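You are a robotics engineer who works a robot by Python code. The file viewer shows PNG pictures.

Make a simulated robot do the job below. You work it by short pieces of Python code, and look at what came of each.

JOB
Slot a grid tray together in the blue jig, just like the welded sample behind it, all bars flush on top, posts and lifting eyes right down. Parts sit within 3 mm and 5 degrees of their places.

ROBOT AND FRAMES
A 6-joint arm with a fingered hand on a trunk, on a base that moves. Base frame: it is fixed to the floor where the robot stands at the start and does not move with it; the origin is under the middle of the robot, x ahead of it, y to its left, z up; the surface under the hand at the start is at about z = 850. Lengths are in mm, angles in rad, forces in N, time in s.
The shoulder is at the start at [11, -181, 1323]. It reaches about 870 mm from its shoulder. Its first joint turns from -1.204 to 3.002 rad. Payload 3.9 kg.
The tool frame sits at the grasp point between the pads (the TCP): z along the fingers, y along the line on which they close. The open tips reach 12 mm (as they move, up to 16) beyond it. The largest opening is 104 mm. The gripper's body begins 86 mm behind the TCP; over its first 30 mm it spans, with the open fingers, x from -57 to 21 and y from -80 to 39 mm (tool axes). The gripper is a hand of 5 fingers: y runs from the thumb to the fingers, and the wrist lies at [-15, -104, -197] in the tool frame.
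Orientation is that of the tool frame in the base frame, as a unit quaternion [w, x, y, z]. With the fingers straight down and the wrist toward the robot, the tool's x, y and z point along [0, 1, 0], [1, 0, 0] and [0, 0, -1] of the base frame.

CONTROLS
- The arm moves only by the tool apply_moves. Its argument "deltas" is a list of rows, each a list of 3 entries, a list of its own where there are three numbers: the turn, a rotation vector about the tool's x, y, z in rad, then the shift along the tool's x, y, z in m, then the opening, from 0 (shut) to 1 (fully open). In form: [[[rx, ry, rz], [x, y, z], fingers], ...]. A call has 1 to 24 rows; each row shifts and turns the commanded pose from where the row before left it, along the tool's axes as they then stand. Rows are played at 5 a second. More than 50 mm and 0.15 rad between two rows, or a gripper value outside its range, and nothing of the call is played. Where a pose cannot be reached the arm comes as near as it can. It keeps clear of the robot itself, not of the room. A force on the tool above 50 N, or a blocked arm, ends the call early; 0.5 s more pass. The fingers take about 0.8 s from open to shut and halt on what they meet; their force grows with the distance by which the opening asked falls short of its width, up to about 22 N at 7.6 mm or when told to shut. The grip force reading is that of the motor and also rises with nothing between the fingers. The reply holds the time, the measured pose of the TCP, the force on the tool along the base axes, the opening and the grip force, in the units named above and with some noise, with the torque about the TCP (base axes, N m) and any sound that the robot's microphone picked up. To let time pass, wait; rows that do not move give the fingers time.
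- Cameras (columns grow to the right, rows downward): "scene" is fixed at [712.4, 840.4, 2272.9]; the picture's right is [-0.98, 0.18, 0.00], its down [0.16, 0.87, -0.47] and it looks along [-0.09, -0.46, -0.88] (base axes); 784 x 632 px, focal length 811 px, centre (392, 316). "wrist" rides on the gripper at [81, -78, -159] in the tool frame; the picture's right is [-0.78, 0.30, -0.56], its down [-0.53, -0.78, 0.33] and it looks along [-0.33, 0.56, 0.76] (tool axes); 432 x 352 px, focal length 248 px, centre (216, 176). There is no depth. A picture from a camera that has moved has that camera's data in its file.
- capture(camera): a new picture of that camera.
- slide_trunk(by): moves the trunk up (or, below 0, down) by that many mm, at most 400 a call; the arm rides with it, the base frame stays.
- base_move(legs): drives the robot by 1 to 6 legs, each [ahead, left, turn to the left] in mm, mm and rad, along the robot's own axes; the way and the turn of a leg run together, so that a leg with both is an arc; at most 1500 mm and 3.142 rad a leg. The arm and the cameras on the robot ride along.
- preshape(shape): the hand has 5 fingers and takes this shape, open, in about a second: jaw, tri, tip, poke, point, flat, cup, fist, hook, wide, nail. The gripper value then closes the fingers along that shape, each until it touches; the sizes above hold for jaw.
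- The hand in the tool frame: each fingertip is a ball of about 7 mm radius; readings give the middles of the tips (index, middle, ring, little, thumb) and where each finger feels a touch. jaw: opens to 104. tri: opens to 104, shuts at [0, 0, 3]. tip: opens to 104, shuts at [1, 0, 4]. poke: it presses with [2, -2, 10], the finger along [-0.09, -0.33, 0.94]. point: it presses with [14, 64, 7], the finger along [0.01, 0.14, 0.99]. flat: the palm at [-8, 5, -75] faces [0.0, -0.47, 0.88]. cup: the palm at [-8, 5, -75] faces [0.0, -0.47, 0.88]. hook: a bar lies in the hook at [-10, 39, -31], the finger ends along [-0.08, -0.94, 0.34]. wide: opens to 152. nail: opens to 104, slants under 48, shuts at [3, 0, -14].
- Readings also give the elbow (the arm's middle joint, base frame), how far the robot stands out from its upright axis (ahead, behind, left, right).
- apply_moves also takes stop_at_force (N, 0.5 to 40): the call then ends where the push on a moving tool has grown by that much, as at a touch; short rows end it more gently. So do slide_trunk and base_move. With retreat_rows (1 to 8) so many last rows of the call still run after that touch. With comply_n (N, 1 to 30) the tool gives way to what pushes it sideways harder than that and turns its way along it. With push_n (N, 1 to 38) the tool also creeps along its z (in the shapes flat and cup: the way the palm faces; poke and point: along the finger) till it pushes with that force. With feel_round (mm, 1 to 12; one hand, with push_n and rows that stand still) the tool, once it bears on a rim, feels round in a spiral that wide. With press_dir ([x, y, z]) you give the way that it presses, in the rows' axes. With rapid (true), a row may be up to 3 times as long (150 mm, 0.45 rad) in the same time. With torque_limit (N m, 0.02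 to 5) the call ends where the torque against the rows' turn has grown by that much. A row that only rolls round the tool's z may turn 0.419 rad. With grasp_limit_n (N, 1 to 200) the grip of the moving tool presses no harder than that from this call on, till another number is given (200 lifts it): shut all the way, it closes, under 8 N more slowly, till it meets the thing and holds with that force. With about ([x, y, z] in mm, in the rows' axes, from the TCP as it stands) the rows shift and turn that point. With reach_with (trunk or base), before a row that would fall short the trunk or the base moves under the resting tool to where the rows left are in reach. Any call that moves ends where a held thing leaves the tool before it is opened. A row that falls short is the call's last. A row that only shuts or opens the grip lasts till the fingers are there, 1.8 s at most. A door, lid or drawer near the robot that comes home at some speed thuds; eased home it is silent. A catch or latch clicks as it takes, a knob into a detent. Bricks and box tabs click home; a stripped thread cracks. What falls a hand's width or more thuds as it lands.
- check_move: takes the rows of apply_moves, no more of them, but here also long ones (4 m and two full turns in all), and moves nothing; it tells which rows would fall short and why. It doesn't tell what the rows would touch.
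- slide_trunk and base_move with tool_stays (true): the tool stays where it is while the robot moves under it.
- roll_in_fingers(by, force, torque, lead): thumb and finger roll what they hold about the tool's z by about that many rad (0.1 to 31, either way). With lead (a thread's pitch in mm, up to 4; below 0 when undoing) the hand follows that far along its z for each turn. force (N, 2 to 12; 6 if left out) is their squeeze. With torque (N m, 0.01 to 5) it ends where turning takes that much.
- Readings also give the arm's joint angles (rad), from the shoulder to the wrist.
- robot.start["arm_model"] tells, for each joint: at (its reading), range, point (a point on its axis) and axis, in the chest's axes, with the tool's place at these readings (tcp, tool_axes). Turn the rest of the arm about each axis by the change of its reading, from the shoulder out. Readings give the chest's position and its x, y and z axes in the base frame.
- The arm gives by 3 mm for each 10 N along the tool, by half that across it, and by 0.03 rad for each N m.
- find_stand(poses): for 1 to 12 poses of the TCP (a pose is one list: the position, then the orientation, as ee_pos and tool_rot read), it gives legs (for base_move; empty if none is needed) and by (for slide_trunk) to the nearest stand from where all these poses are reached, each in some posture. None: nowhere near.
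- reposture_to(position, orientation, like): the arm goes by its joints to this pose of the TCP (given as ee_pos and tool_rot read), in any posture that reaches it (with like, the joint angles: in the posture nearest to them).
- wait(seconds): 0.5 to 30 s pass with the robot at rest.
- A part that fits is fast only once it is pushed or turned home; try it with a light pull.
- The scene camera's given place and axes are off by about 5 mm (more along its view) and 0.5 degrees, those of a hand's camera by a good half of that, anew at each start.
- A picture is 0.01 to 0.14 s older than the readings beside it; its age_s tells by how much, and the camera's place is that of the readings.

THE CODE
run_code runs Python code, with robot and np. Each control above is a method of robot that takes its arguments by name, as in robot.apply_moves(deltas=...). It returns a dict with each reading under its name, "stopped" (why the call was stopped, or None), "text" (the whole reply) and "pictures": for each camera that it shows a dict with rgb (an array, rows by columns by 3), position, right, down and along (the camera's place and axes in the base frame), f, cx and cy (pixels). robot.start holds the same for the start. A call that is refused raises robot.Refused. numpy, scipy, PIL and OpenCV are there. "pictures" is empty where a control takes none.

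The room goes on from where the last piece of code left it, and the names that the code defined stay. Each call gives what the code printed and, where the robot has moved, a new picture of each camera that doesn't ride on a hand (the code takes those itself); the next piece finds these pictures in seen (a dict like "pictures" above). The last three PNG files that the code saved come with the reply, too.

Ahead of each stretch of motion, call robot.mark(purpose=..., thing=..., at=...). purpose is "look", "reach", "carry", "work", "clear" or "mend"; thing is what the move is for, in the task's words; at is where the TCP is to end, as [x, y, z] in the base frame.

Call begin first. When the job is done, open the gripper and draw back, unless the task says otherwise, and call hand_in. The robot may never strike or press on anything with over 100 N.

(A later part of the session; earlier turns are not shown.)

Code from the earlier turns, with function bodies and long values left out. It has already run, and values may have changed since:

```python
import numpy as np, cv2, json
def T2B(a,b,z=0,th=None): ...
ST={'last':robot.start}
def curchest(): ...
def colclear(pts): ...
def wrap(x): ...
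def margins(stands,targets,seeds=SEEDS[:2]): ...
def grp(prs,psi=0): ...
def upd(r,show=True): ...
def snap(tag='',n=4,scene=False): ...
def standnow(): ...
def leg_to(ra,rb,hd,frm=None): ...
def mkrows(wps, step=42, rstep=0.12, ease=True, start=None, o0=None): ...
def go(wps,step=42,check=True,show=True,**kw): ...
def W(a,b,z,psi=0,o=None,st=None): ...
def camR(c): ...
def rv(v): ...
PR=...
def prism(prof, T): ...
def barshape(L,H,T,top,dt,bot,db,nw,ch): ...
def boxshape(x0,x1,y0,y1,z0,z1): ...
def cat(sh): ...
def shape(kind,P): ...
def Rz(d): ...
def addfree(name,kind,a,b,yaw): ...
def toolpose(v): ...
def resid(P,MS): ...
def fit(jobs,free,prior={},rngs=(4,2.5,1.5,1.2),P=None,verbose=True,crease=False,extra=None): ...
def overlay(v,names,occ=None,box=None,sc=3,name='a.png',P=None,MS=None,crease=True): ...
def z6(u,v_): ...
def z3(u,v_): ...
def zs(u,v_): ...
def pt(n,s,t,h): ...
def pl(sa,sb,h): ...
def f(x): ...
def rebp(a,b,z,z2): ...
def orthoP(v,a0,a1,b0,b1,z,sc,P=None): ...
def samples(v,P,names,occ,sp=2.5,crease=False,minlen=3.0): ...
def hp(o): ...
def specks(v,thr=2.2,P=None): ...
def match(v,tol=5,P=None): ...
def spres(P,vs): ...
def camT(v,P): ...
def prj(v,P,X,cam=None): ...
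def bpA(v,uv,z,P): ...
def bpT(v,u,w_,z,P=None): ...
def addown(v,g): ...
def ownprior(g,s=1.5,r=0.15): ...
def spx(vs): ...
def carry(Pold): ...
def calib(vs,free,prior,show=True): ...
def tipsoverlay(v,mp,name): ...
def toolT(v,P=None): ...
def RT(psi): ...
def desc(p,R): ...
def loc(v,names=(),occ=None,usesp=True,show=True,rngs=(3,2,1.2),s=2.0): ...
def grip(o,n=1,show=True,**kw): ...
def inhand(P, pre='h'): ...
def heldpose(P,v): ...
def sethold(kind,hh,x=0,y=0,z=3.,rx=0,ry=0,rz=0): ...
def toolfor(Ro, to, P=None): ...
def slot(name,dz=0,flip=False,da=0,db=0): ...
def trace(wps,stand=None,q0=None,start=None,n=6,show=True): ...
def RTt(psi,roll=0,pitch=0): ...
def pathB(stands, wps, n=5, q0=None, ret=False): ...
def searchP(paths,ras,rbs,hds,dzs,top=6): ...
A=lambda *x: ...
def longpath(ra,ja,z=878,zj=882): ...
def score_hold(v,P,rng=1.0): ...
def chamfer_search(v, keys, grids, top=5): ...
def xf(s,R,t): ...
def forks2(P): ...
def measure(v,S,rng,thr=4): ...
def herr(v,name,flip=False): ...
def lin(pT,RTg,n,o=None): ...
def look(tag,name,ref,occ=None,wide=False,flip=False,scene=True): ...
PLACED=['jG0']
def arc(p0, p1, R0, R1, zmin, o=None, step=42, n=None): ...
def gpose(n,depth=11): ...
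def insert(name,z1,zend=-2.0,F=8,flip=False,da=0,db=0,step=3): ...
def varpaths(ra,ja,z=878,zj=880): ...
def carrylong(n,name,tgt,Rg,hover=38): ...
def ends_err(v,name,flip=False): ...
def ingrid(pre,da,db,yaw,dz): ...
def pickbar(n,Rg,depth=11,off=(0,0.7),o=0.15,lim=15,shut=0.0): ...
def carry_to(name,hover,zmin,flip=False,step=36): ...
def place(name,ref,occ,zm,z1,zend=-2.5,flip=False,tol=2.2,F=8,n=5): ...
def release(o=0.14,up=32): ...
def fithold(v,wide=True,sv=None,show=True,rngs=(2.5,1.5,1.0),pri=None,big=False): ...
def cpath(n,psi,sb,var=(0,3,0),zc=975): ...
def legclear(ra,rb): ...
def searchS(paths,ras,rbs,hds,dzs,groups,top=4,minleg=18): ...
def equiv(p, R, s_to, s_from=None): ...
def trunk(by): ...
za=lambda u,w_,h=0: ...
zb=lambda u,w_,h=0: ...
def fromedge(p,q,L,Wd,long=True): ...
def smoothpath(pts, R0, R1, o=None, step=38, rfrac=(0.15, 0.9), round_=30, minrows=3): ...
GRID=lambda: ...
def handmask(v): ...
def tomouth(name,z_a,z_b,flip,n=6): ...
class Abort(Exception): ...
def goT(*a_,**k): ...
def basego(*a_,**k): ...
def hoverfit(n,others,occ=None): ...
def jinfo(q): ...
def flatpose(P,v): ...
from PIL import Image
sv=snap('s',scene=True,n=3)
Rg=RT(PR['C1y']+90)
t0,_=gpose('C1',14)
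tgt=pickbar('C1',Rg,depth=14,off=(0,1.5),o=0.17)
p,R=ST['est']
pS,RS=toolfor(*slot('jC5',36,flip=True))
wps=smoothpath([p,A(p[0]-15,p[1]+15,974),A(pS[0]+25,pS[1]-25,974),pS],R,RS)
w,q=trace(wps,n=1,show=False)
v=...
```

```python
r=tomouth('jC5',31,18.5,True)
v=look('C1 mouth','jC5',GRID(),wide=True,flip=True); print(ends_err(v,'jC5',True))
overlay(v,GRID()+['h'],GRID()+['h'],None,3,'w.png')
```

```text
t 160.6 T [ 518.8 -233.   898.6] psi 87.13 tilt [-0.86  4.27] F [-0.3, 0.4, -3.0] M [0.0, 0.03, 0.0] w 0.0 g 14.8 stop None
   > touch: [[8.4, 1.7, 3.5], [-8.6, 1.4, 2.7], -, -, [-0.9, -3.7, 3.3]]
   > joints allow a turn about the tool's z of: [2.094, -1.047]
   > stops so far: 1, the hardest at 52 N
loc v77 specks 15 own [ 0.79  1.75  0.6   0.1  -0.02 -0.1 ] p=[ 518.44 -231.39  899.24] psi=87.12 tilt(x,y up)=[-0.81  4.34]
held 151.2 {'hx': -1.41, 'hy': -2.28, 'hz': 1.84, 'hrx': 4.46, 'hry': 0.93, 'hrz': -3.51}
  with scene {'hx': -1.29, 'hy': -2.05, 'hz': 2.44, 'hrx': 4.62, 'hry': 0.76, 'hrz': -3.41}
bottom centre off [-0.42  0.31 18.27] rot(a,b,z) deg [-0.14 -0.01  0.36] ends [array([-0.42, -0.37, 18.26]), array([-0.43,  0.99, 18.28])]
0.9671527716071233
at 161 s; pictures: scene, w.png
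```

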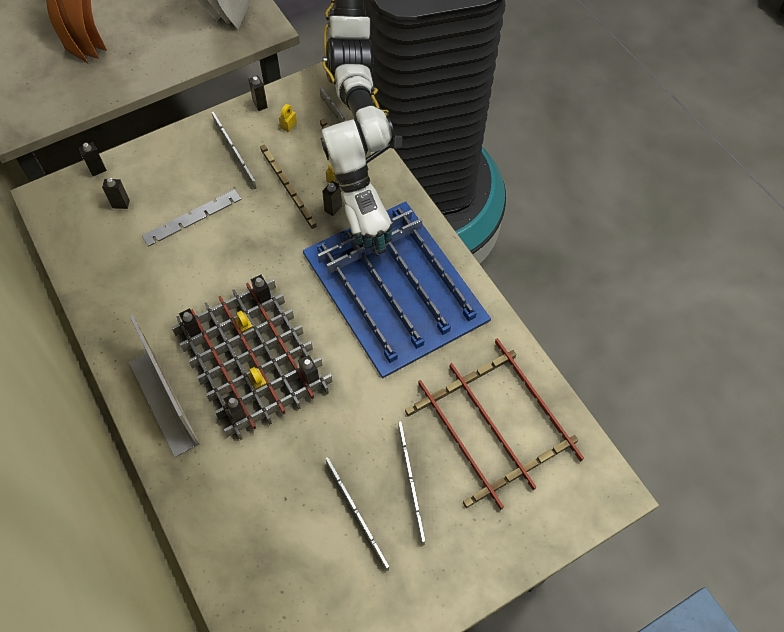

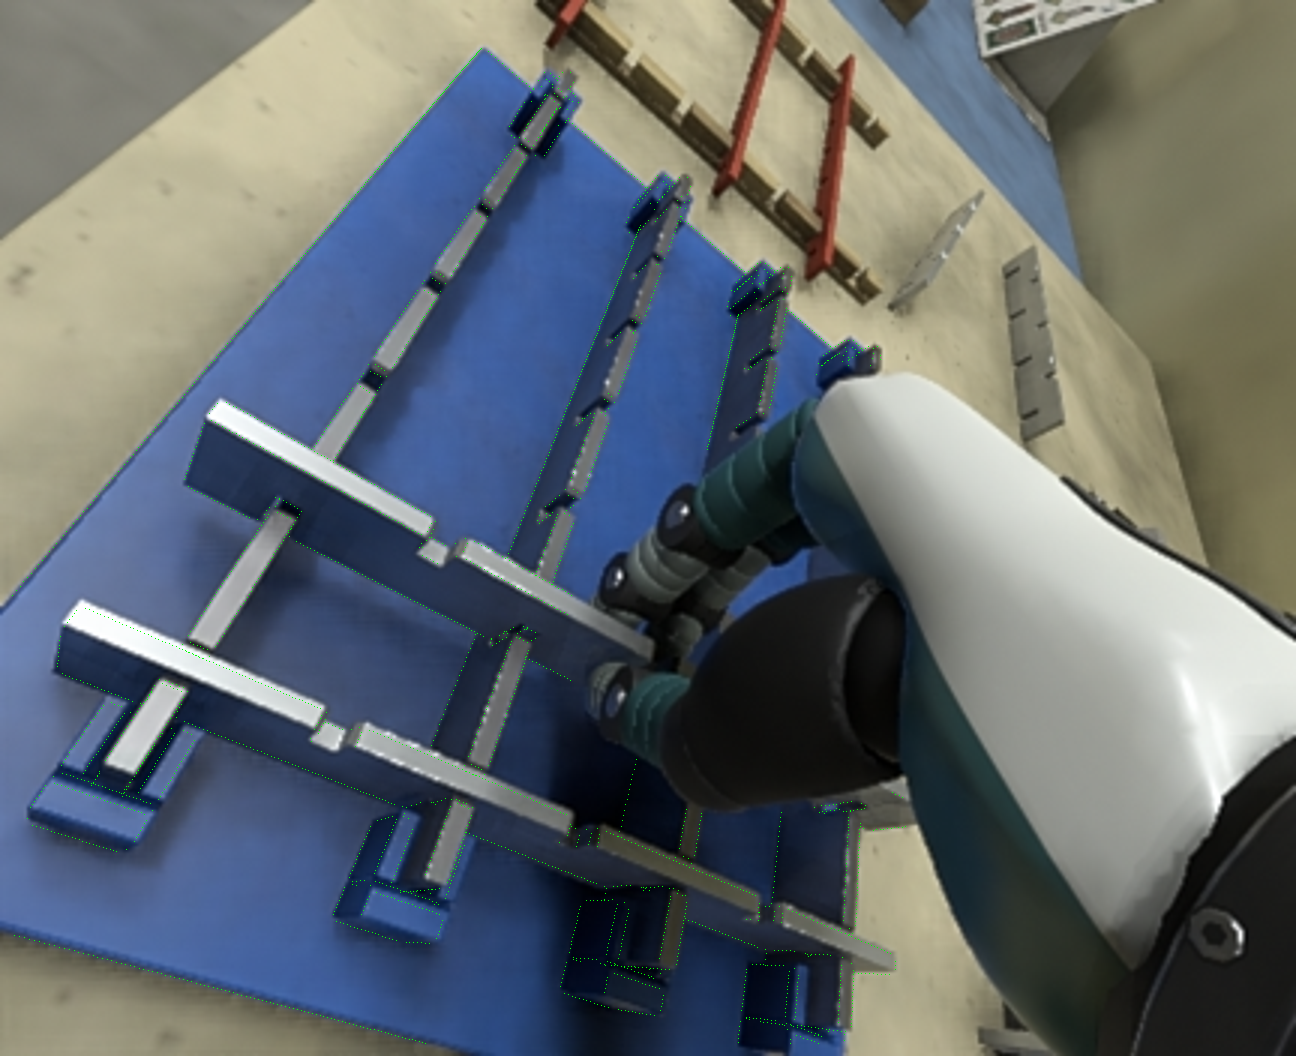

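```python
r=insert('jC5',15.2,-2.5,F=8,flip=True,step=2.5)
v=look('C1 in','jC5',GRID(),flip=True)
overlay(v,GRID()+['h'],GRID()+['h'],None,3,'w.png')
```

```text
t 162.8 T [ 518.6 -233.8  881.2] psi 86.57 tilt [-1.02  4.71] F [-0.9, 2.6, -0.8] M [0.01, 0.05, -0.02] w 0.0 g 15.5 stop None
   > touch: [[10.0, 1.8, 3.8], [-8.9, 2.9, 3.2], -, -, [-1.1, -2.6, 3.5]]
   > joints allow a turn about the tool's z of: [2.094, -1.047]
   > stops so far: 1, the hardest at 52 N
loc v79 specks 9 own [ 1.45  2.16 -0.39  0.02  0.08  0.04] p=[ 519.22 -231.95  881.17] psi=86.65 tilt(x,y up)=[-0.95  4.84]
held 123.7 {'hx': -1.38, 'hy': -2.31, 'hz': 1.58, 'hrx': 5.12, 'hry': 1.21, 'hrz': -3.6}
  with scene {'hx': -1.17, 'hy': -1.91, 'hz': 2.54, 'hrx': 5.39, 'hry': 1.04, 'hrz': -3.51}
bottom centre off [ 0.27 -0.34  0.44] rot(a,b,z) deg [-0.31  0.11 -0.03] ends [array([ 0.27, -0.27,  0.66]), array([ 0.27, -0.4 ,  0.21])]
at 163 s; pictures: scene, w.png
```

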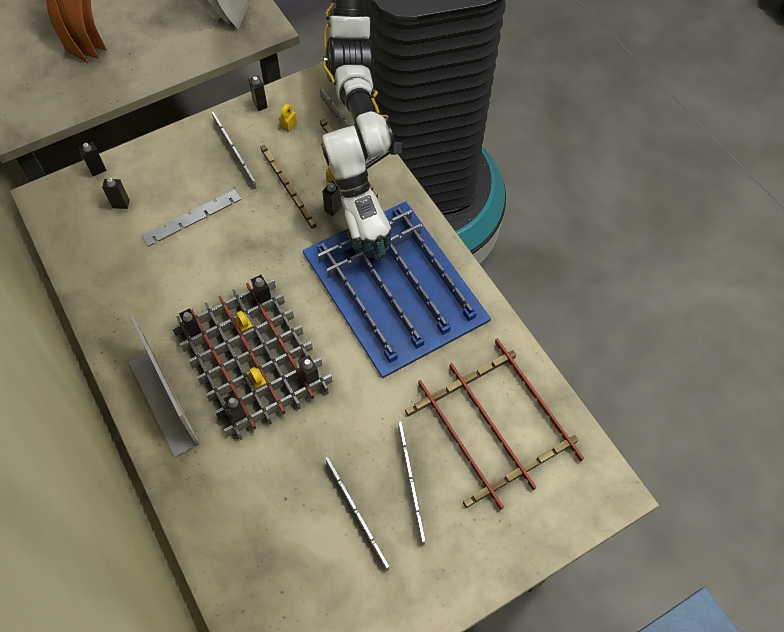

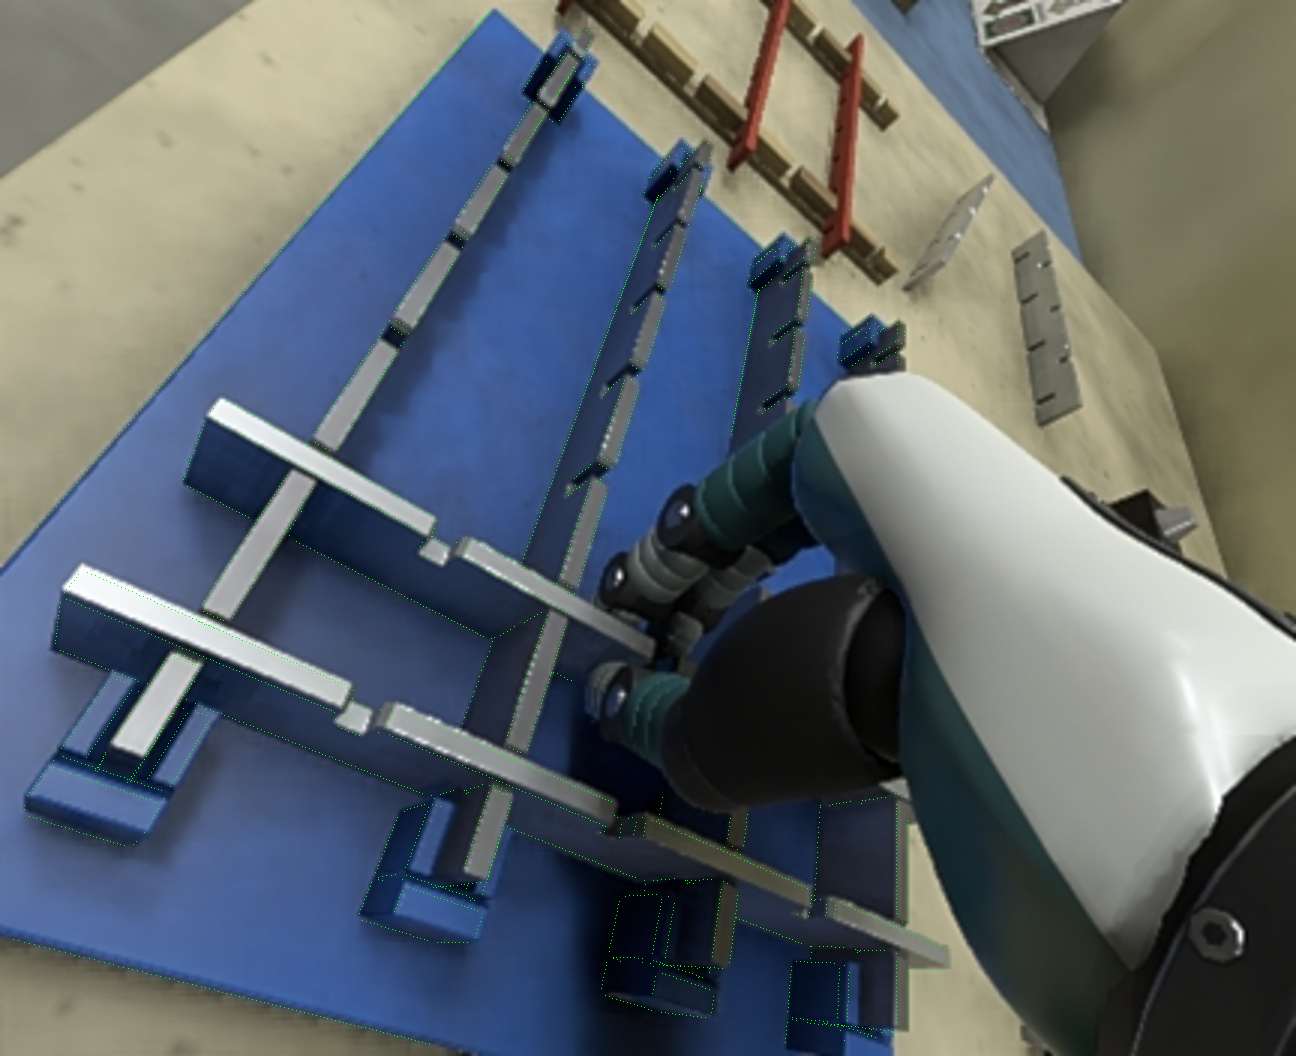

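```python
p,R=release(0.15); PLACED.append('jC5'); print(ST['last']['force'] if 'force' in ST['last'] else ST['last'].keys())
t4,y4=gpose('C4',14); R4=RT(y4+90); print(t4,y4)
wps=[(p+A(0,0,8)+R@A(0,0,0),R,0.15,8)]
wps2=smoothpath([p+A(0,0,8),A(p[0],p[1],985),A(t4[0],t4[1]+10,985),t4+A(0,0,62)],R,R4,o=0.17,rfrac=(0.2,0.88))
wps3=[(t4+A(0,0,48),R4,0.17,15),(t4+A(0,0,40),R4,0.17,9)]
w,q=trace(wps+wps2+wps3+[(t4,R4)],n=1,show=True); print(w,q.round(2),len(wps2))
```

```text
t 164.0 T [ 518.5 -233.4  879.2] psi 86.68 tilt [-0.88  4.5 ] F [0.3, -0.5, -0.2] M [0.0, -0.01, 0.05] w 14.8 g 0.1 stop None
   > mean force: [-0.23, 0.6, 0.83]
   > joints allow a turn about the tool's z of: [2.094, -1.047]
   > stops so far: 1, the hardest at 52 N
[[8.7, 14.5, 3.8], [-9.3, 15.3, 4.0], [-24.6, -7.1, -57.7], [-37.4, -8.2, -63.5], [0.1, -15.3, 2.2]]
[0.3, -0.5, -0.2]
[ 656.69023152 -625.06920173  870.06449842] 89.15842756801699
[ 519. -232.  886.] [ 0.61  0.18  0.    1.36  0.33 -1.24 -0.26] err 0.0 mg 0.58 col 76 elbow [ 369. -613. 1003.]
[ 519. -232.  889.] [ 0.61  0.18  0.    1.36  0.33 -1.24 -0.26] err 0.0 mg 0.58 col 76 elbow [ 369. -613. 1003.]
[ 519. -232.  895.] [ 0.61  0.18  0.    1.37  0.33 -1.26 -0.26] err 0.0 mg 0.59 col 77 elbow [ 370. -612. 1004.]
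[ 519. -232.  904.] [ 0.62  0.19  0.    1.39  0.33 -1.28 -0.25] err 0.0 mg 0.59 col 79 elbow [ 371. -610. 1006.]
[ 519. -232.  917.] [ 0.63  0.19  0.    1.41  0.33 -1.32 -0.24] err 0.0 mg 0.59 col 82 elbow [ 373. -607. 1009.]
[ 519. -232.  934.] [ 0.65  0.19  0.    1.44  0.33 -1.36 -0.23] err 0.0 mg 0.59 col 86 elbow [ 375. -603. 1013.]
[ 519. -232.  954.] [ 0.68  0.2   0.    1.46  0.33 -1.41 -0.22] err 0.0 mg 0.6 col 91 elbow [ 378. -598. 1018.]
[ 521. -238.  976.] [ 0.69  0.21  0.    1.51  0.35 -1.47 -0.2 ] err 0.0 mg 0.54 col 97 elbow [ 384. -597. 1023.]
[ 529. -260.  985.] [ 0.66  0.28  0.    1.6   0.44 -1.52 -0.21] err 0.0 mg 0.49 col 104 elbow [ 402. -614. 1019.]
[ 537. -284.  985.] [ 0.61  0.38  0.    1.65  0.61 -1.54 -0.27] err 0.0 mg 0.46 col 120 elbow [ 427. -639. 1019.]
[ 546. -308.  985.] [ 0.57  0.49  0.    1.69  0.78 -1.55 -0.34] err 0.0 mg 0.46 col 137 elbow [ 453. -665. 1024.]
[ 555. -332.  985.] [ 0.53  0.6   0.    1.72  0.95 -1.55 -0.41] err 0.0 mg 0.46 col 153 elbow [ 477. -691. 1033.]
[ 563. -356.  985.] [ 0.49  0.7   0.    1.72  1.11 -1.54 -0.5 ] err 0.0 mg 0.47 col 171 elbow [ 499. -716. 1046.]
[ 572. -380.  985.] [ 0.46  0.8   0.    1.72  1.27 -1.53 -0.6 ] err 0.0 mg 0.48 col 188 elbow [ 518. -740. 1062.]
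[ 581. -404.  985.] [ 0.42  0.89  0.    1.71  1.41 -1.53 -0.72] err 0.0 mg 0.48 col 203 elbow [ 533. -760. 1078.]
[ 589. -428.  985.] [ 0.39  0.98  0.    1.68  1.54 -1.54 -0.84] err 0.0 mg 0.46 col 217 elbow [ 544. -777. 1095.]
[ 598. -452.  985.] [ 0.36  1.05  0.    1.65  1.65 -1.57 -0.97] err 0.0 mg 0.43 col 229 elbow [ 553. -791. 1111.]
[ 607. -476.  985.] [ 0.34  1.11  0.    1.62  1.74 -1.62 -1.11] err 0.0 mg 0.39 col 239 elbow [ 560. -803. 1126.]
[ 615. -500.  985.] [ 0.31  1.16  0.    1.59  1.81 -1.67 -1.24] err 0.0 mg 0.34 col 247 elbow [ 565. -812. 1139.]
[ 624. -524.  985.] [ 0.28  1.21  0.    1.56  1.87 -1.72 -1.37] err 0.0 mg 0.28 col 255 elbow [ 569. -821. 1151.]
[ 633. -548.  985.] [ 0.25  1.25  0.    1.54  1.91 -1.78 -1.5 ] err 0.0 mg 0.23 col 262 elbow [ 572. -828. 1163.]
[ 641. -572.  985.] [ 0.21  1.3   0.    1.52  1.95 -1.83 -1.63] err 0.0 mg 0.18 col 269 elbow [ 574. -836. 1176.]
[ 649. -594.  984.] [ 0.16  1.34  0.    1.5   1.97 -1.86 -1.76] err 0.0 mg 0.15 col 276 elbow [ 576. -843. 1189.]
[ 655. -611.  976.] [ 0.03  1.44  0.    1.49  2.05 -1.77 -1.85] err 0.0 mg 0.24 col 289 elbow [ 579. -854. 1214.]
[ 657. -619.  962.] [-0.04  1.46  0.    1.48  2.07 -1.72 -1.9 ] err 0.0 mg 0.28 col 291 elbow [ 579. -856. 1219.]
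[ 657. -622.  949.] [-0.05  1.43  0.    1.48  2.05 -1.72 -1.91] err 0.0 mg 0.29 col 287 elbow [ 578. -857. 1211.]
[ 657. -624.  940.] [-0.05  1.41  0.    1.47  2.02 -1.71 -1.92] err 0.0 mg 0.29 col 284 elbow [ 576. -857. 1204.]
[ 657. -625.  934.] [-0.05  1.4   0.    1.47  2.01 -1.71 -1.92] err 0.0 mg 0.29 col 282 elbow [ 576. -858. 1199.]
[ 657. -625.  932.] [-0.05  1.39  0.    1.46  2.   -1.71 -1.92] err 0.0 mg 0.29 col 281 elbow [ 575. -858. 1197.]
[ 657. -625.  918.] [-0.03  1.34  0.    1.45  1.95 -1.73 -1.93] err 0.0 mg 0.27 col 272 elbow [ 572. -856. 1180.]
[ 657. -625.  910.] [-0.01  1.31  0.    1.44  1.91 -1.74 -1.93] err 0.0 mg 0.26 col 267 elbow [ 570. -855. 1171.]
[ 657. -625.  870.] [ 0.05  1.17  0.    1.37  1.76 -1.79 -1.97] err 0.0 mg 0.22 col 244 elbow [ 557. -845. 1130.]
0.1482915640975 [ 0.05  1.17  0.    1.37  1.76 -1.79 -1.97] 28
at 164 s; pictures: scene
```

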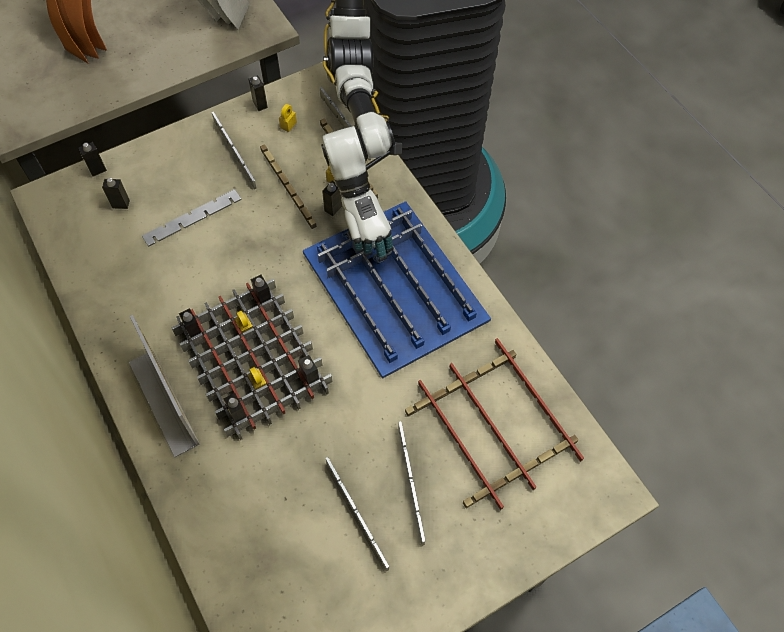

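```python
wps=[(p+A(0,0,7),R,0.15,7)]
wps2=smoothpath([p+A(0,0,7),A(p[0],p[1],935),A(650,-370,938),t4+A(0,0,58)],R,R4,o=0.17,rfrac=(0.14,0.95),round_=45)
wps3=[(t4+A(0,0,47),R4,0.17,15),(t4+A(0,0,40),R4,0.17,9)]
w,q=trace(wps+wps2+wps3,n=1,show=False); print(w,q.round(2),len(wps2))
qm=max(trace((wps+wps2+wps3)[:k],n=1,show=False)[1][1] for k in range(15,len(wps2)+3,2)); print(qm)
if w>0.05 and qm<1.42:
    robot.mark(purpose='clear',thing='cross bar',at=T2B(*(p+A(0,0,40))).tolist())
    allw=wps+wps2+wps3
    r=goT(allw[:6])
    robot.mark(purpose='reach',thing='cross bar',at=T2B(*t4).tolist())
    r=goT(allw[6:])
    v=hoverfit('C4',[],None) if False else snap('C4 hover')
    loc(v,[],None,s=3)
    overlay(v,['C4','F'],['C4','F'],None,3,'w.png')
```

```text
0.13250364507060963 [-0.01  1.31  0.    1.44  1.91 -1.74 -1.93] 24
1.3770102805833409
t 166.4 T [ 532.  -249.8  930.9] psi 86.68 tilt [-0.88  4.5 ] F [0.4, 0.8, -0.4] M [0.0, 0.0, 0.0] w 16.8 g 0.1 stop None
   > joints allow a turn about the tool's z of: [2.269, -1.222]
   > stops so far: 1, the hardest at 52 N
t 171.1 T [ 655.3 -629.2  909.4] psi -181.31 tilt [-0.09  0.07] F [0.6, 0.2, -0.2] M [0.0, -0.02, -0.01] w 16.8 g 0.0 stop None
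   > joints allow a turn about the tool's z of: [0.175, -0.349]
   > stops so far: 1, the hardest at 52 N
loc v81 specks 36 own [-2.4   4.34  0.24  0.    0.03  0.07] p=[ 651.02 -625.81  909.56] psi=178.78 tilt(x,y up)=[-0.28  0.05]
at 171 s; pictures: scene, w.png
```

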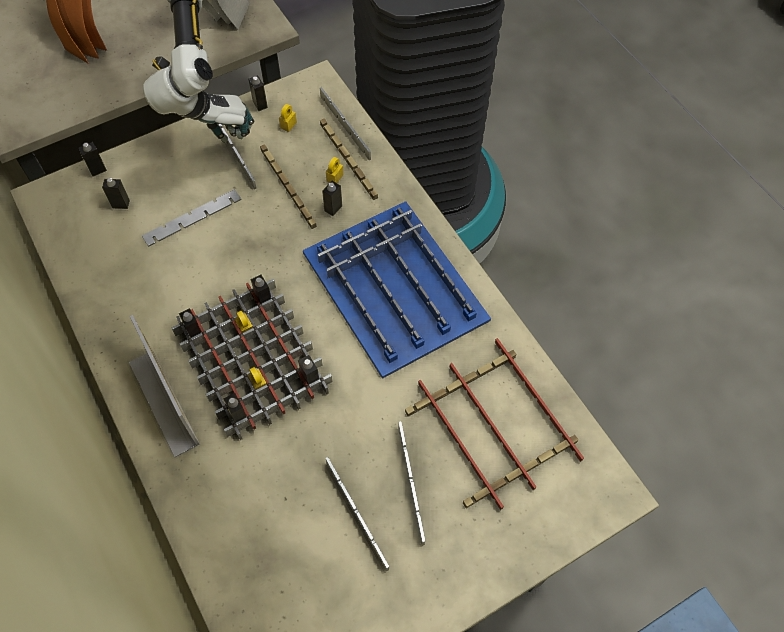

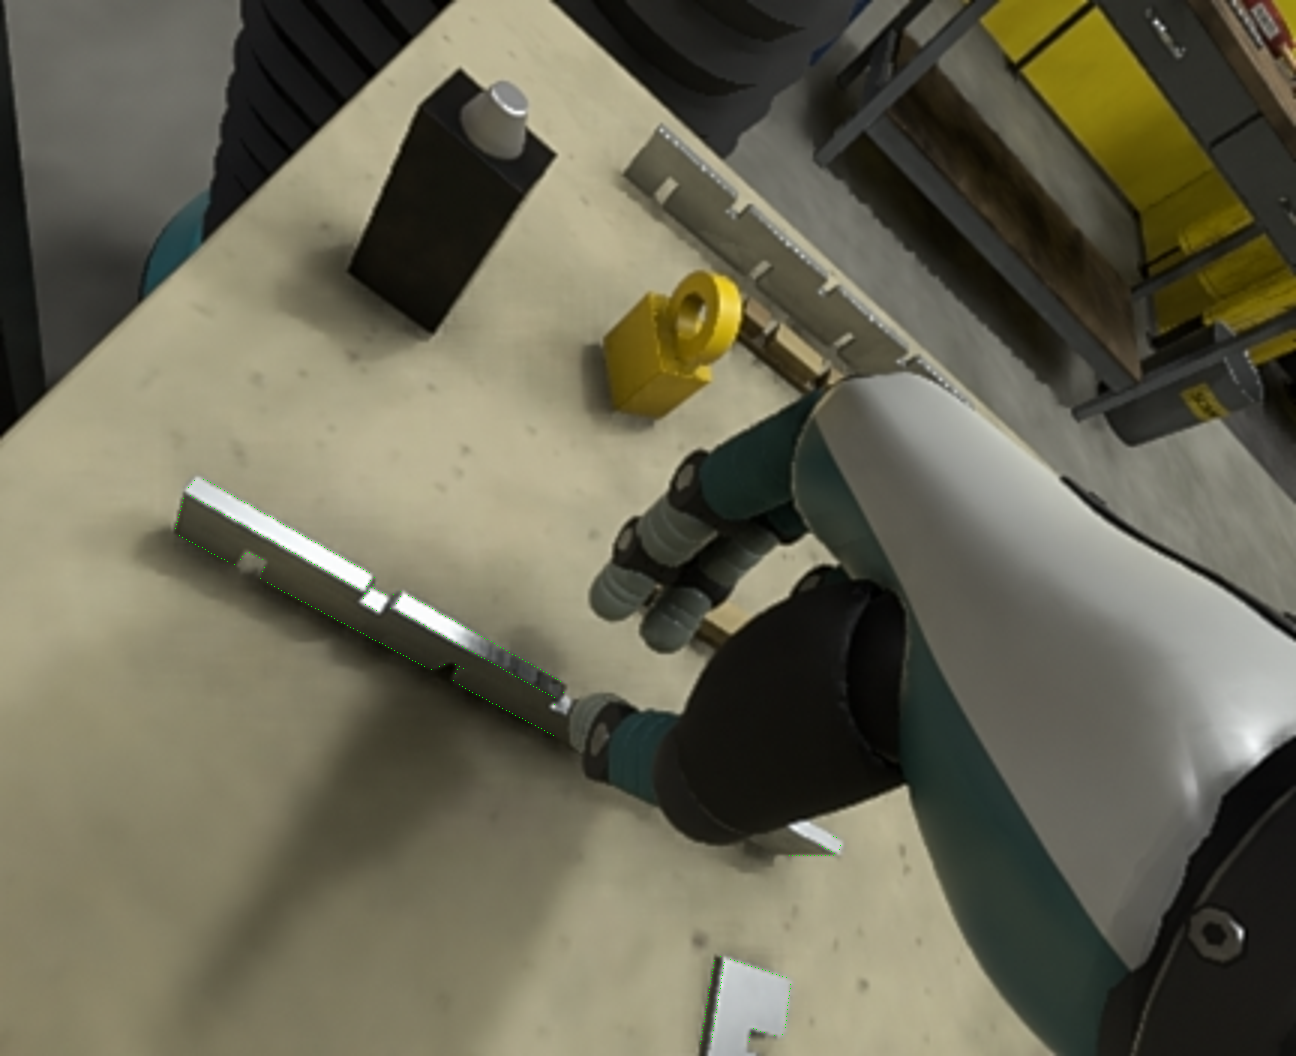

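```python
n='C4'
fit([(v,[n],[n])],[n+'a',n+'b',n+'y'],{n+'a':2,n+'b':2,n+'y':2},rngs=(2.5,1.5,1),crease=True)
print({k:round(PR[k],2) for k in [n+'a',n+'b',n+'y']})
VP4=v
Rg=RT(PR[n+'y']+90)
tgt=pickbar(n,Rg,depth=14,off=(0,1.5),o=0.17)
if tgt is not None:
    robot.mark(purpose='carry',thing='cross bar',at=T2B(*toolfor(*slot('jC4',0,flip=True))[0]).tolist())
    r=goT([(tgt+A(0,0,12),Rg,None,6),(tgt+A(0,0,50),Rg,None,14)])
    v=snap('C4 lifted'); loc(v,[],None); fithold(v,wide=True)
    overlay(v,['h'],['h'],None,3,'w.png')
```

```text
n 169 mad 0.063 C4a=656.72±0.11 C4b=-625.28±0.20 C4y=89.20±0.08
{'C4a': np.float64(656.72), 'C4b': np.float64(-625.28), 'C4y': np.float64(89.2)}
t 173.1 T [ 659.6 -628.2  870.1] psi -180.74 tilt [ 0.08 -0.48] F [0.5, 0.2, -0.5] M [0.01, 0.02, 0.0] w 16.8 g 0.1 stop None
   > joints allow a turn about the tool's z of: [0.349, -0.175]
   > stops so far: 1, the hardest at 52 N
t 174.2 T [ 659.4 -628.2  870. ] psi -180.74 tilt [ 0.08 -0.48] F [1.8, -0.5, -0.6] M [-0.01, -0.01, -0.02] w 0.2 g 15.2 stop None
   > mean force: [-0.57, 0.02, 0.24]
   > touch: [[9.0, 0.9, 5.3], [-8.8, 1.7, 4.0], -, -, [0.5, -4.1, 2.4]]
   > joints allow a turn about the tool's z of: [0.349, -0.175]
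   > stops so far: 1, the hardest at 52 N
[[8.7, 5.6, 5.5], [-8.5, 7.6, 3.6], [-25.3, -7.3, -57.1], [-35.8, -8.0, -64.0], [-0.4, -8.6, 3.4]]
t 175.7 T [ 659.9 -627.5  919.9] psi -180.74 tilt [-0.01 -0.41] F [-0.3, 0.5, -2.2] M [-0.03, 0.02, 0.02] w 0.2 g 15.4 stop None
   > touch: [[8.3, 1.4, 5.3], [-8.0, 2.0, 3.3], -, -, [0.5, -4.0, 2.9]]
   > joints allow a turn about the tool's z of: [0.175, -0.175]
   > stops so far: 1, the hardest at 52 N
loc v82 specks 34 own [-3.    2.94  0.45  0.07  0.04  0.02] p=[ 655.35 -624.76  918.97] psi=179.31 tilt(x,y up)=[-0.   -0.31]
held 146.2 {'hx': -0.32, 'hy': -2.69, 'hz': 2.65, 'hrx': 3.93, 'hry': -0.16, 'hrz': -4.23}
at 176 s; pictures: scene, w.png
```

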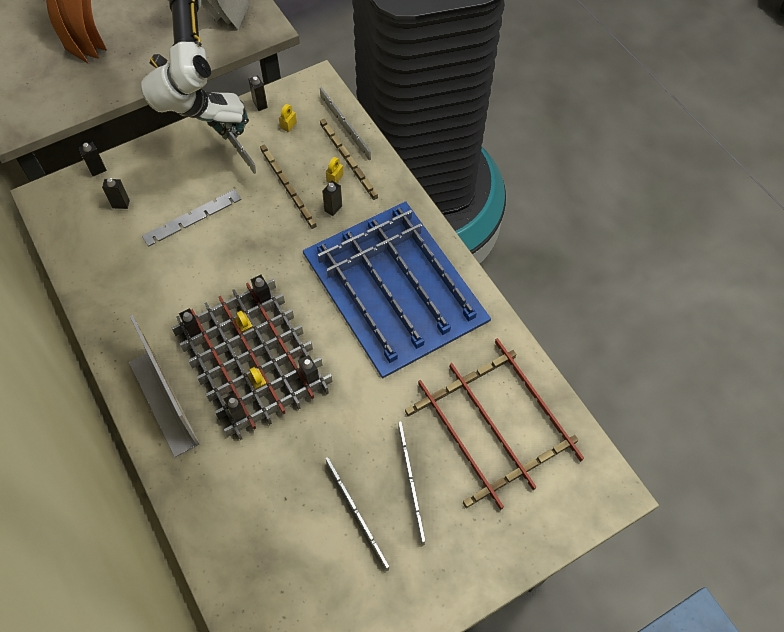

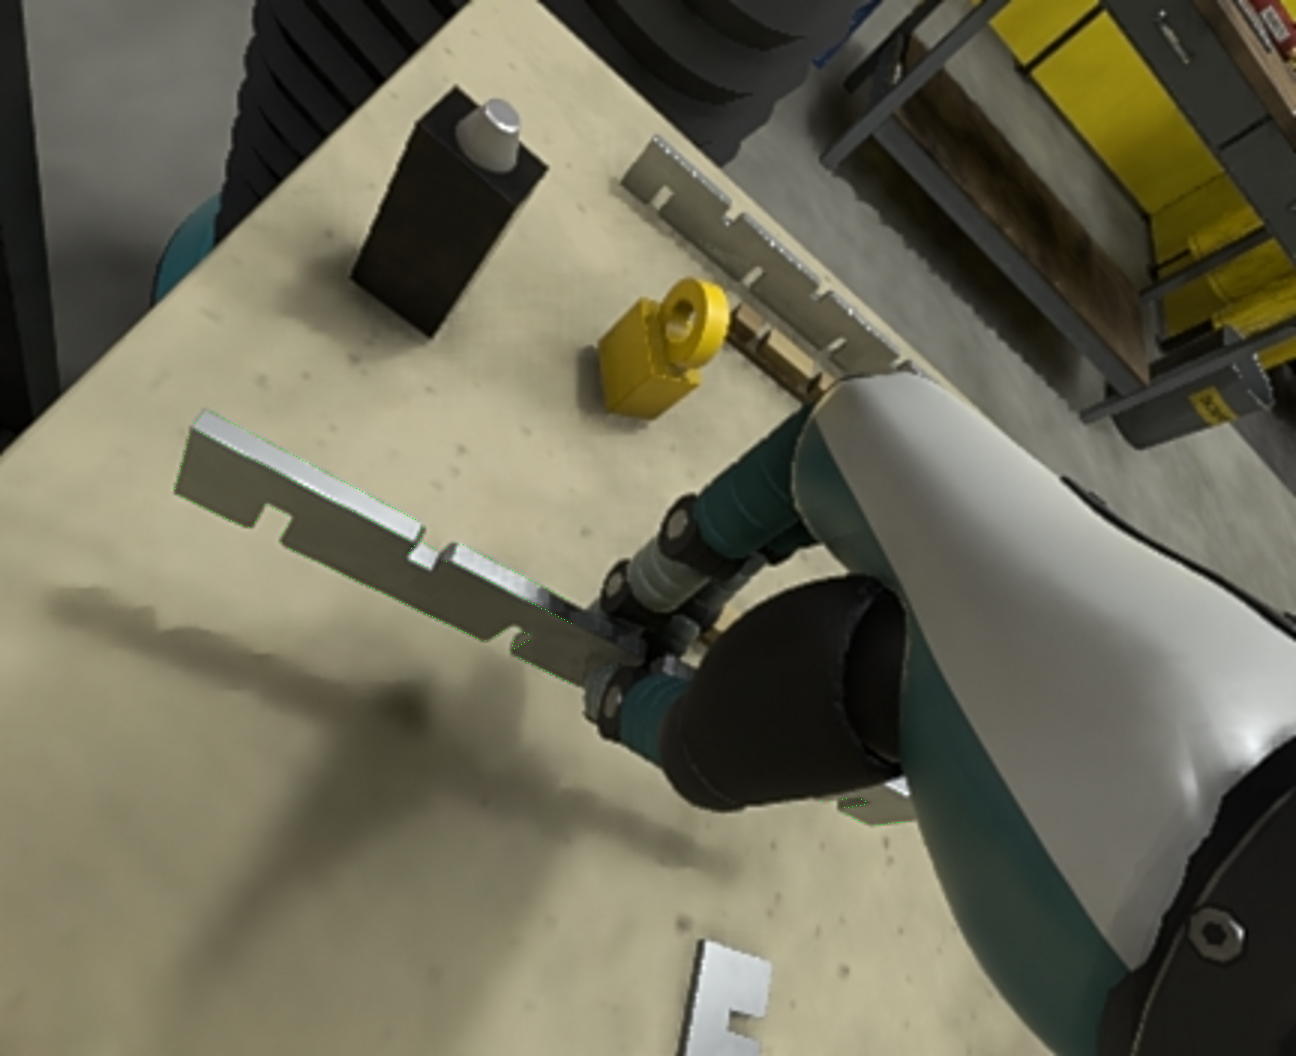

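```python
def qtrace(wps,**k):
    q=None; st=None; W=9; Q=[]
    for w_ in wps:
        w,q=trace([w_],n=1,show=False,q0=q,start=st,**k); st=(w_[0],w_[1]); W=min(W,w); Q.append(q)
    Q=np.array(Q); print('margin',round(W,2),'q1max',Q[:,1].max().round(2),'maxstep',np.abs(np.diff(Q,axis=0)).max().round(2),'rows',len(wps),'end q',Q[-1].round(2)); return W,Q
p,R=ST['est']; pS,RS=toolfor(*slot('jC4',36,flip=True)); print(desc(pS,RS))
wps=smoothpath([p,A(657,-590,945),A(650,-510,976),A(pS[0]+20,pS[1]-30,974),pS],R,RS,rfrac=(0.08,0.88))
w,Q=qtrace(wps)
if w>0.05 and Q[:,1].max()<1.42:
    r=goT(wps)
    v=look('C4 over','jC4',GRID(),wide=True,flip=True)
    overlay(v,GRID()+['h'],GRID()+['h'],None,3,'w.png')
```

```text
p=[ 519.89 -191.42  917.81] psi=86.01 tilt(x,y up)=[0.31 3.92]
margin 0.1 q1max 1.35 maxstep 0.16 rows 24 end q [ 0.77  0.14  0.    1.18  0.29 -1.24 -0.26]
t 180.9 T [ 524.  -194.4  917.5] psi 86.28 tilt [0.27 3.85] F [-0.6, -1.0, -2.7] M [-0.02, 0.02, 0.0] w 0.2 g 14.9 stop None
   > touch: [[9.2, -0.2, 3.9], [-10.0, 2.0, 2.5], -, -, [0.3, -4.5, 3.1]]
   > joints allow a turn about the tool's z of: [1.745, -0.873]
   > stops so far: 1, the hardest at 52 N
loc v83 specks 15 own [ 1.63  0.69 -0.47  0.14  0.04 -0.02] p=[ 523.92 -193.32  917.  ] psi=86.28 tilt(x,y up)=[0.26 3.99]
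held 153.9 {'hx': -0.27, 'hy': -2.99, 'hz': 2.65, 'hrx': 4.91, 'hry': 0.56, 'hrz': -4.08}
  with scene {'hx': -0.23, 'hy': -2.92, 'hz': 2.81, 'hrx': 4.98, 'hry': 0.45, 'hrz': -4.02}
bottom centre off [ 3.79 -2.42 35.17] rot(a,b,z) deg [-0.88  0.71  0.15] ends [array([ 3.8 , -2.69, 36.54]), array([ 3.78, -2.15, 33.81])]
at 181 s; pictures: scene, w.png
```

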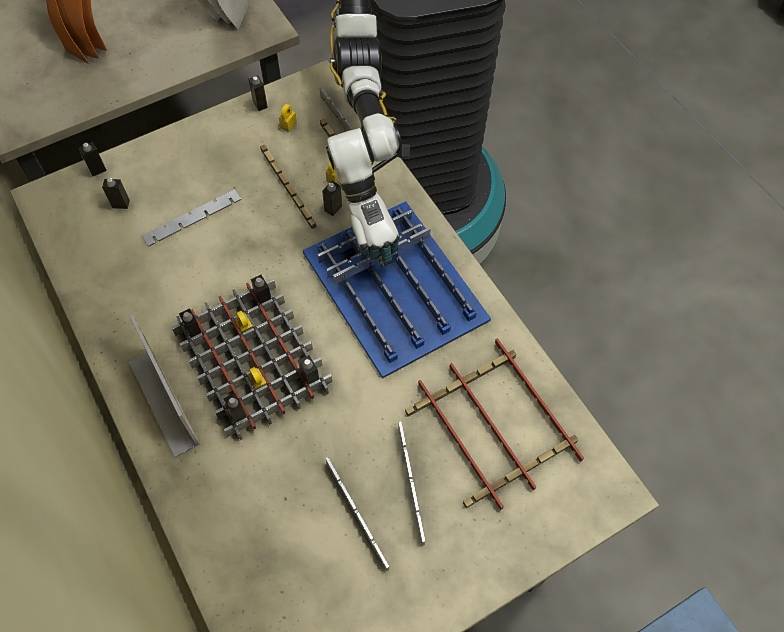

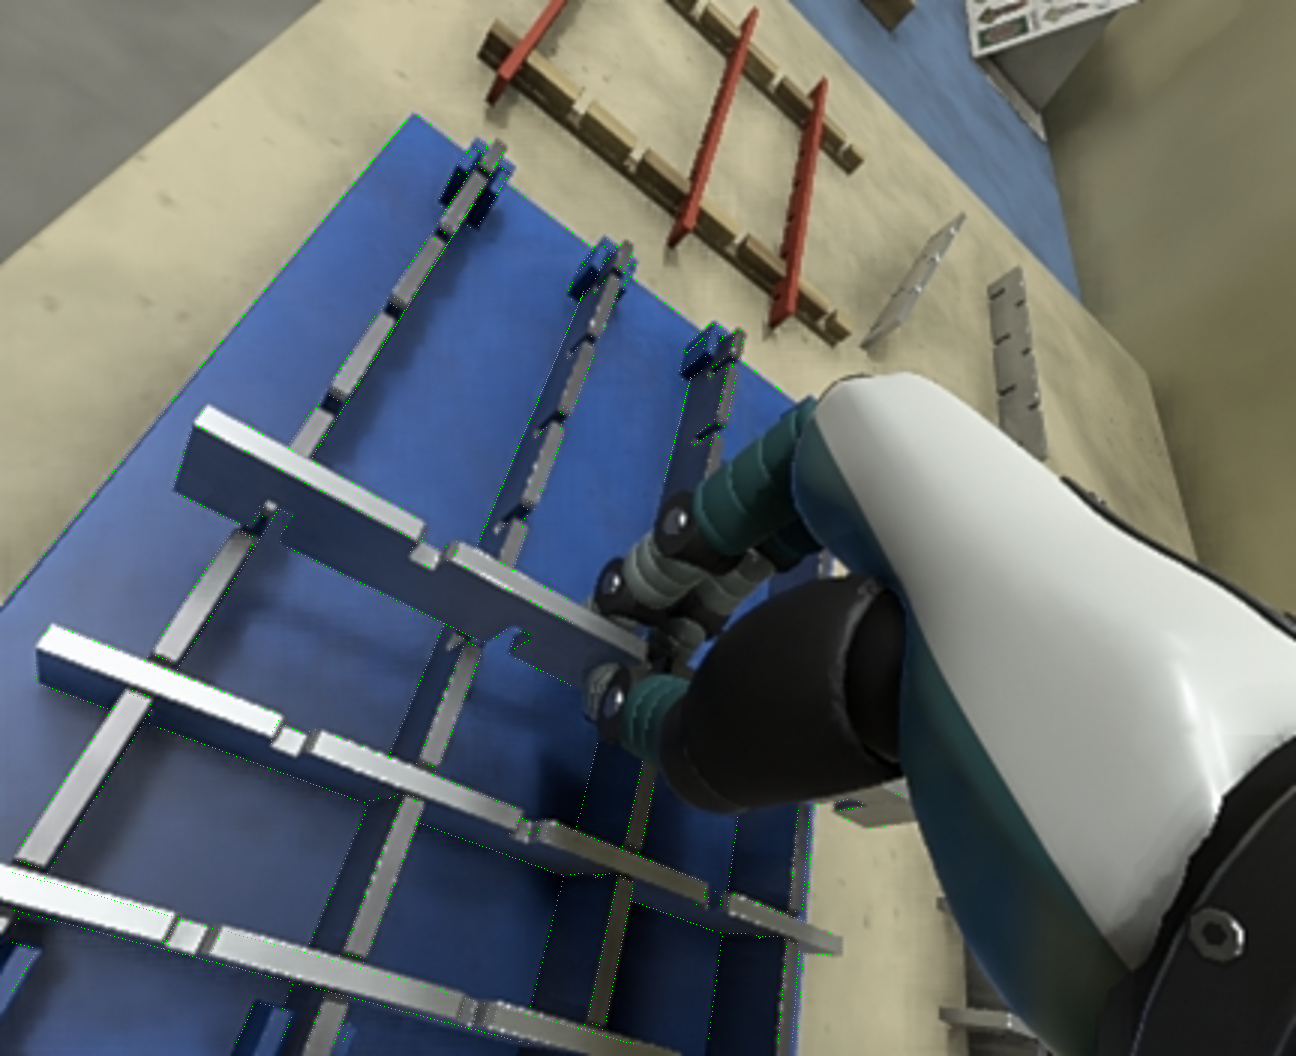

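```python
def seatcross(name,flip=True,tol=2.0):
    r=tomouth(name,31,18.5,flip)
    if r['stopped']: raise Abort('touch at mouth')
    v=look(name+' mouth',name,GRID(),wide=True,flip=flip); e=ends_err(v,name,flip); print('ends err',round(e,2))
    if e>tol:
        overlay(v,GRID()+['h'],GRID()+['h'],None,3,'w.png'); return None
    r=insert(name,15.2,-2.5,F=8,flip=flip,step=2.5)
    v=look(name+' in',name,GRID(),flip=flip)
    overlay(v,GRID()+['h'],GRID()+['h'],None,3,'w.png'); return r
r=seatcross('jC4')
```

```text
t 183.3 T [ 519.  -192.8  901.1] psi 85.86 tilt [-0.63  4.65] F [-0.1, 0.6, -2.3] M [0.02, 0.0, -0.09] w 0.2 g 14.7 stop None
   > touch: [[11.0, -0.4, 4.2], [-8.5, 0.6, 3.0], -, -, [1.1, -5.1, 2.4]]
   > joints allow a turn about the tool's z of: [1.745, -0.873]
   > stops so far: 1, the hardest at 52 N
loc v85 specks 11 own [ 0.94  0.6  -0.09  0.11 -0.03 -0.01] p=[ 519.44 -190.69  900.82] psi=86.00 tilt(x,y up)=[-0.54  4.81]
held 154.3 {'hx': 1.21, 'hy': -3.69, 'hz': 2.78, 'hrx': 3.1, 'hry': 2.86, 'hrz': -4.38}
  with scene {'hx': 1.43, 'hy': -3.36, 'hz': 3.64, 'hrx': 3.33, 'hry': 2.62, 'hrz': -4.26}
bottom centre off [-2.55  0.36 18.77] rot(a,b,z) deg [1.77 2.08 0.21] ends [array([-2.48, -0.1 , 22.72]), array([-2.63,  0.83, 14.81])]
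ends err 2.72
at 183 s; pictures: scene, w.png
```

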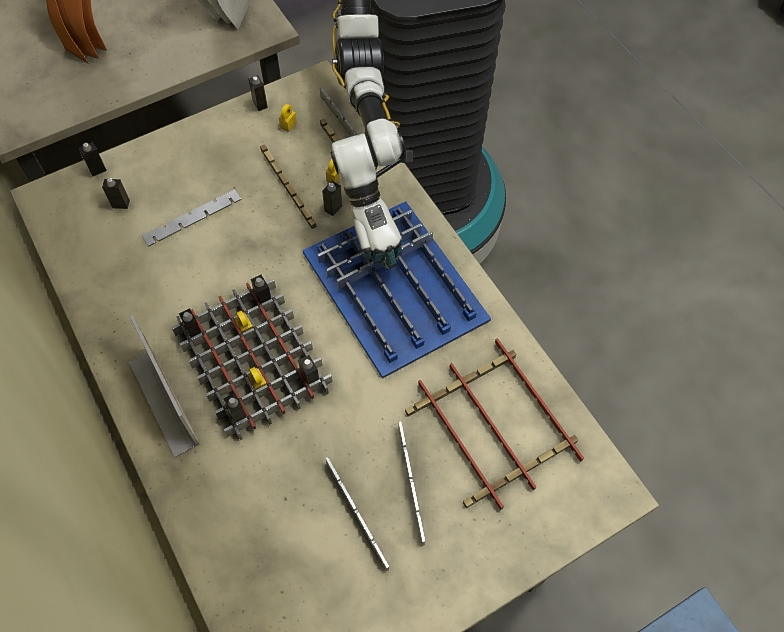

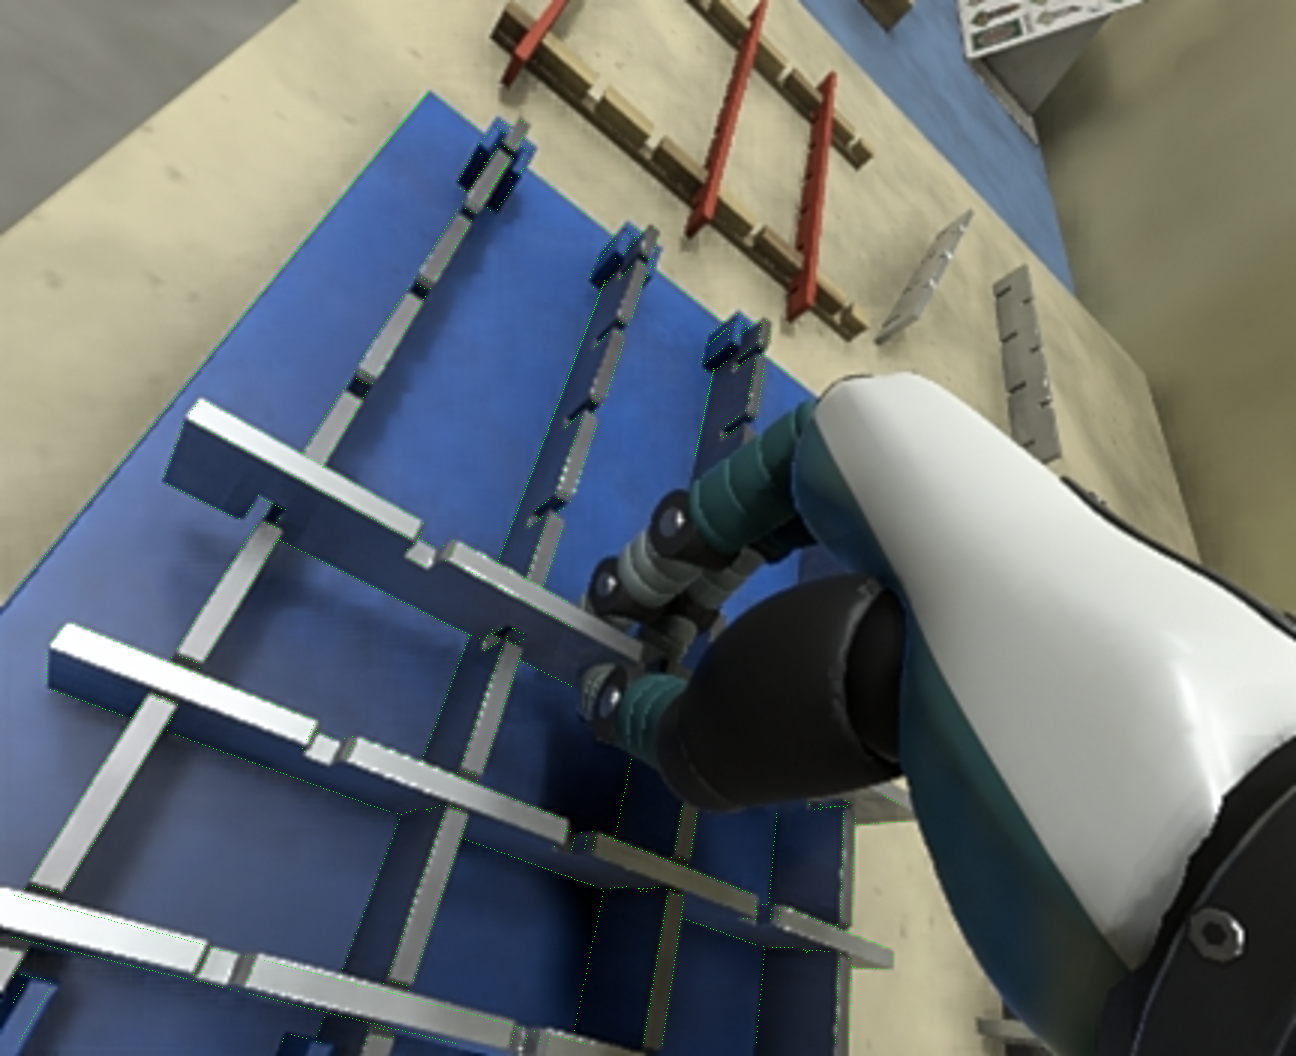

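```python
name='jC4'
p1,R1=toolfor(*slot(name,17.5,True)); r=goT(lin(p1,R1,3),stop_at_force=6)
v=look(name+' mouth',name,GRID(),wide=True,flip=True); e=ends_err(v,name,True); print(e)
if e<2.0 and not r['stopped']:
    r=insert(name,15.0,-2.5,F=8,flip=True,step=2.5)
    v=look(name+' in',name,GRID(),flip=True)
overlay(v,GRID()+['h'],GRID()+['h'],None,3,'w.png')
```

```text
t 184.3 T [ 521.3 -193.9  900.5] psi 86.01 tilt [-2.41  3.25] F [-0.2, 0.2, -2.6] M [-0.03, -0.02, 0.01] w 0.2 g 14.9 stop None
   > touch: [[10.3, -1.1, 4.4], [-8.4, 2.0, 3.4], -, -, [1.2, -4.7, 3.0]]
   > joints allow a turn about the tool's z of: [1.571, -0.698]
   > stops so far: 1, the hardest at 52 N
loc v87 specks 13 own [ 0.31  1.49  0.17  0.16 -0.02  0.03] p=[ 521.38 -190.56  899.45] psi=85.98 tilt(x,y up)=[-2.29  3.35]
held 148.3 {'hx': 1.19, 'hy': -3.48, 'hz': 3.12, 'hrx': 2.93, 'hry': 3.46, 'hrz': -7.56}
  with scene {'hx': 1.36, 'hy': -3.29, 'hz': 3.58, 'hrx': 3.09, 'hry': 3.04, 'hrz': -7.4}
bottom centre off [-0.18  0.25 17.11] rot(a,b,z) deg [0.3  0.94 3.26] ends [array([ 0.04, -6.  , 18.89]), array([-0.4 ,  6.5 , 15.33])]
5.368757280595029
at 184 s; pictures: scene, w.png
```

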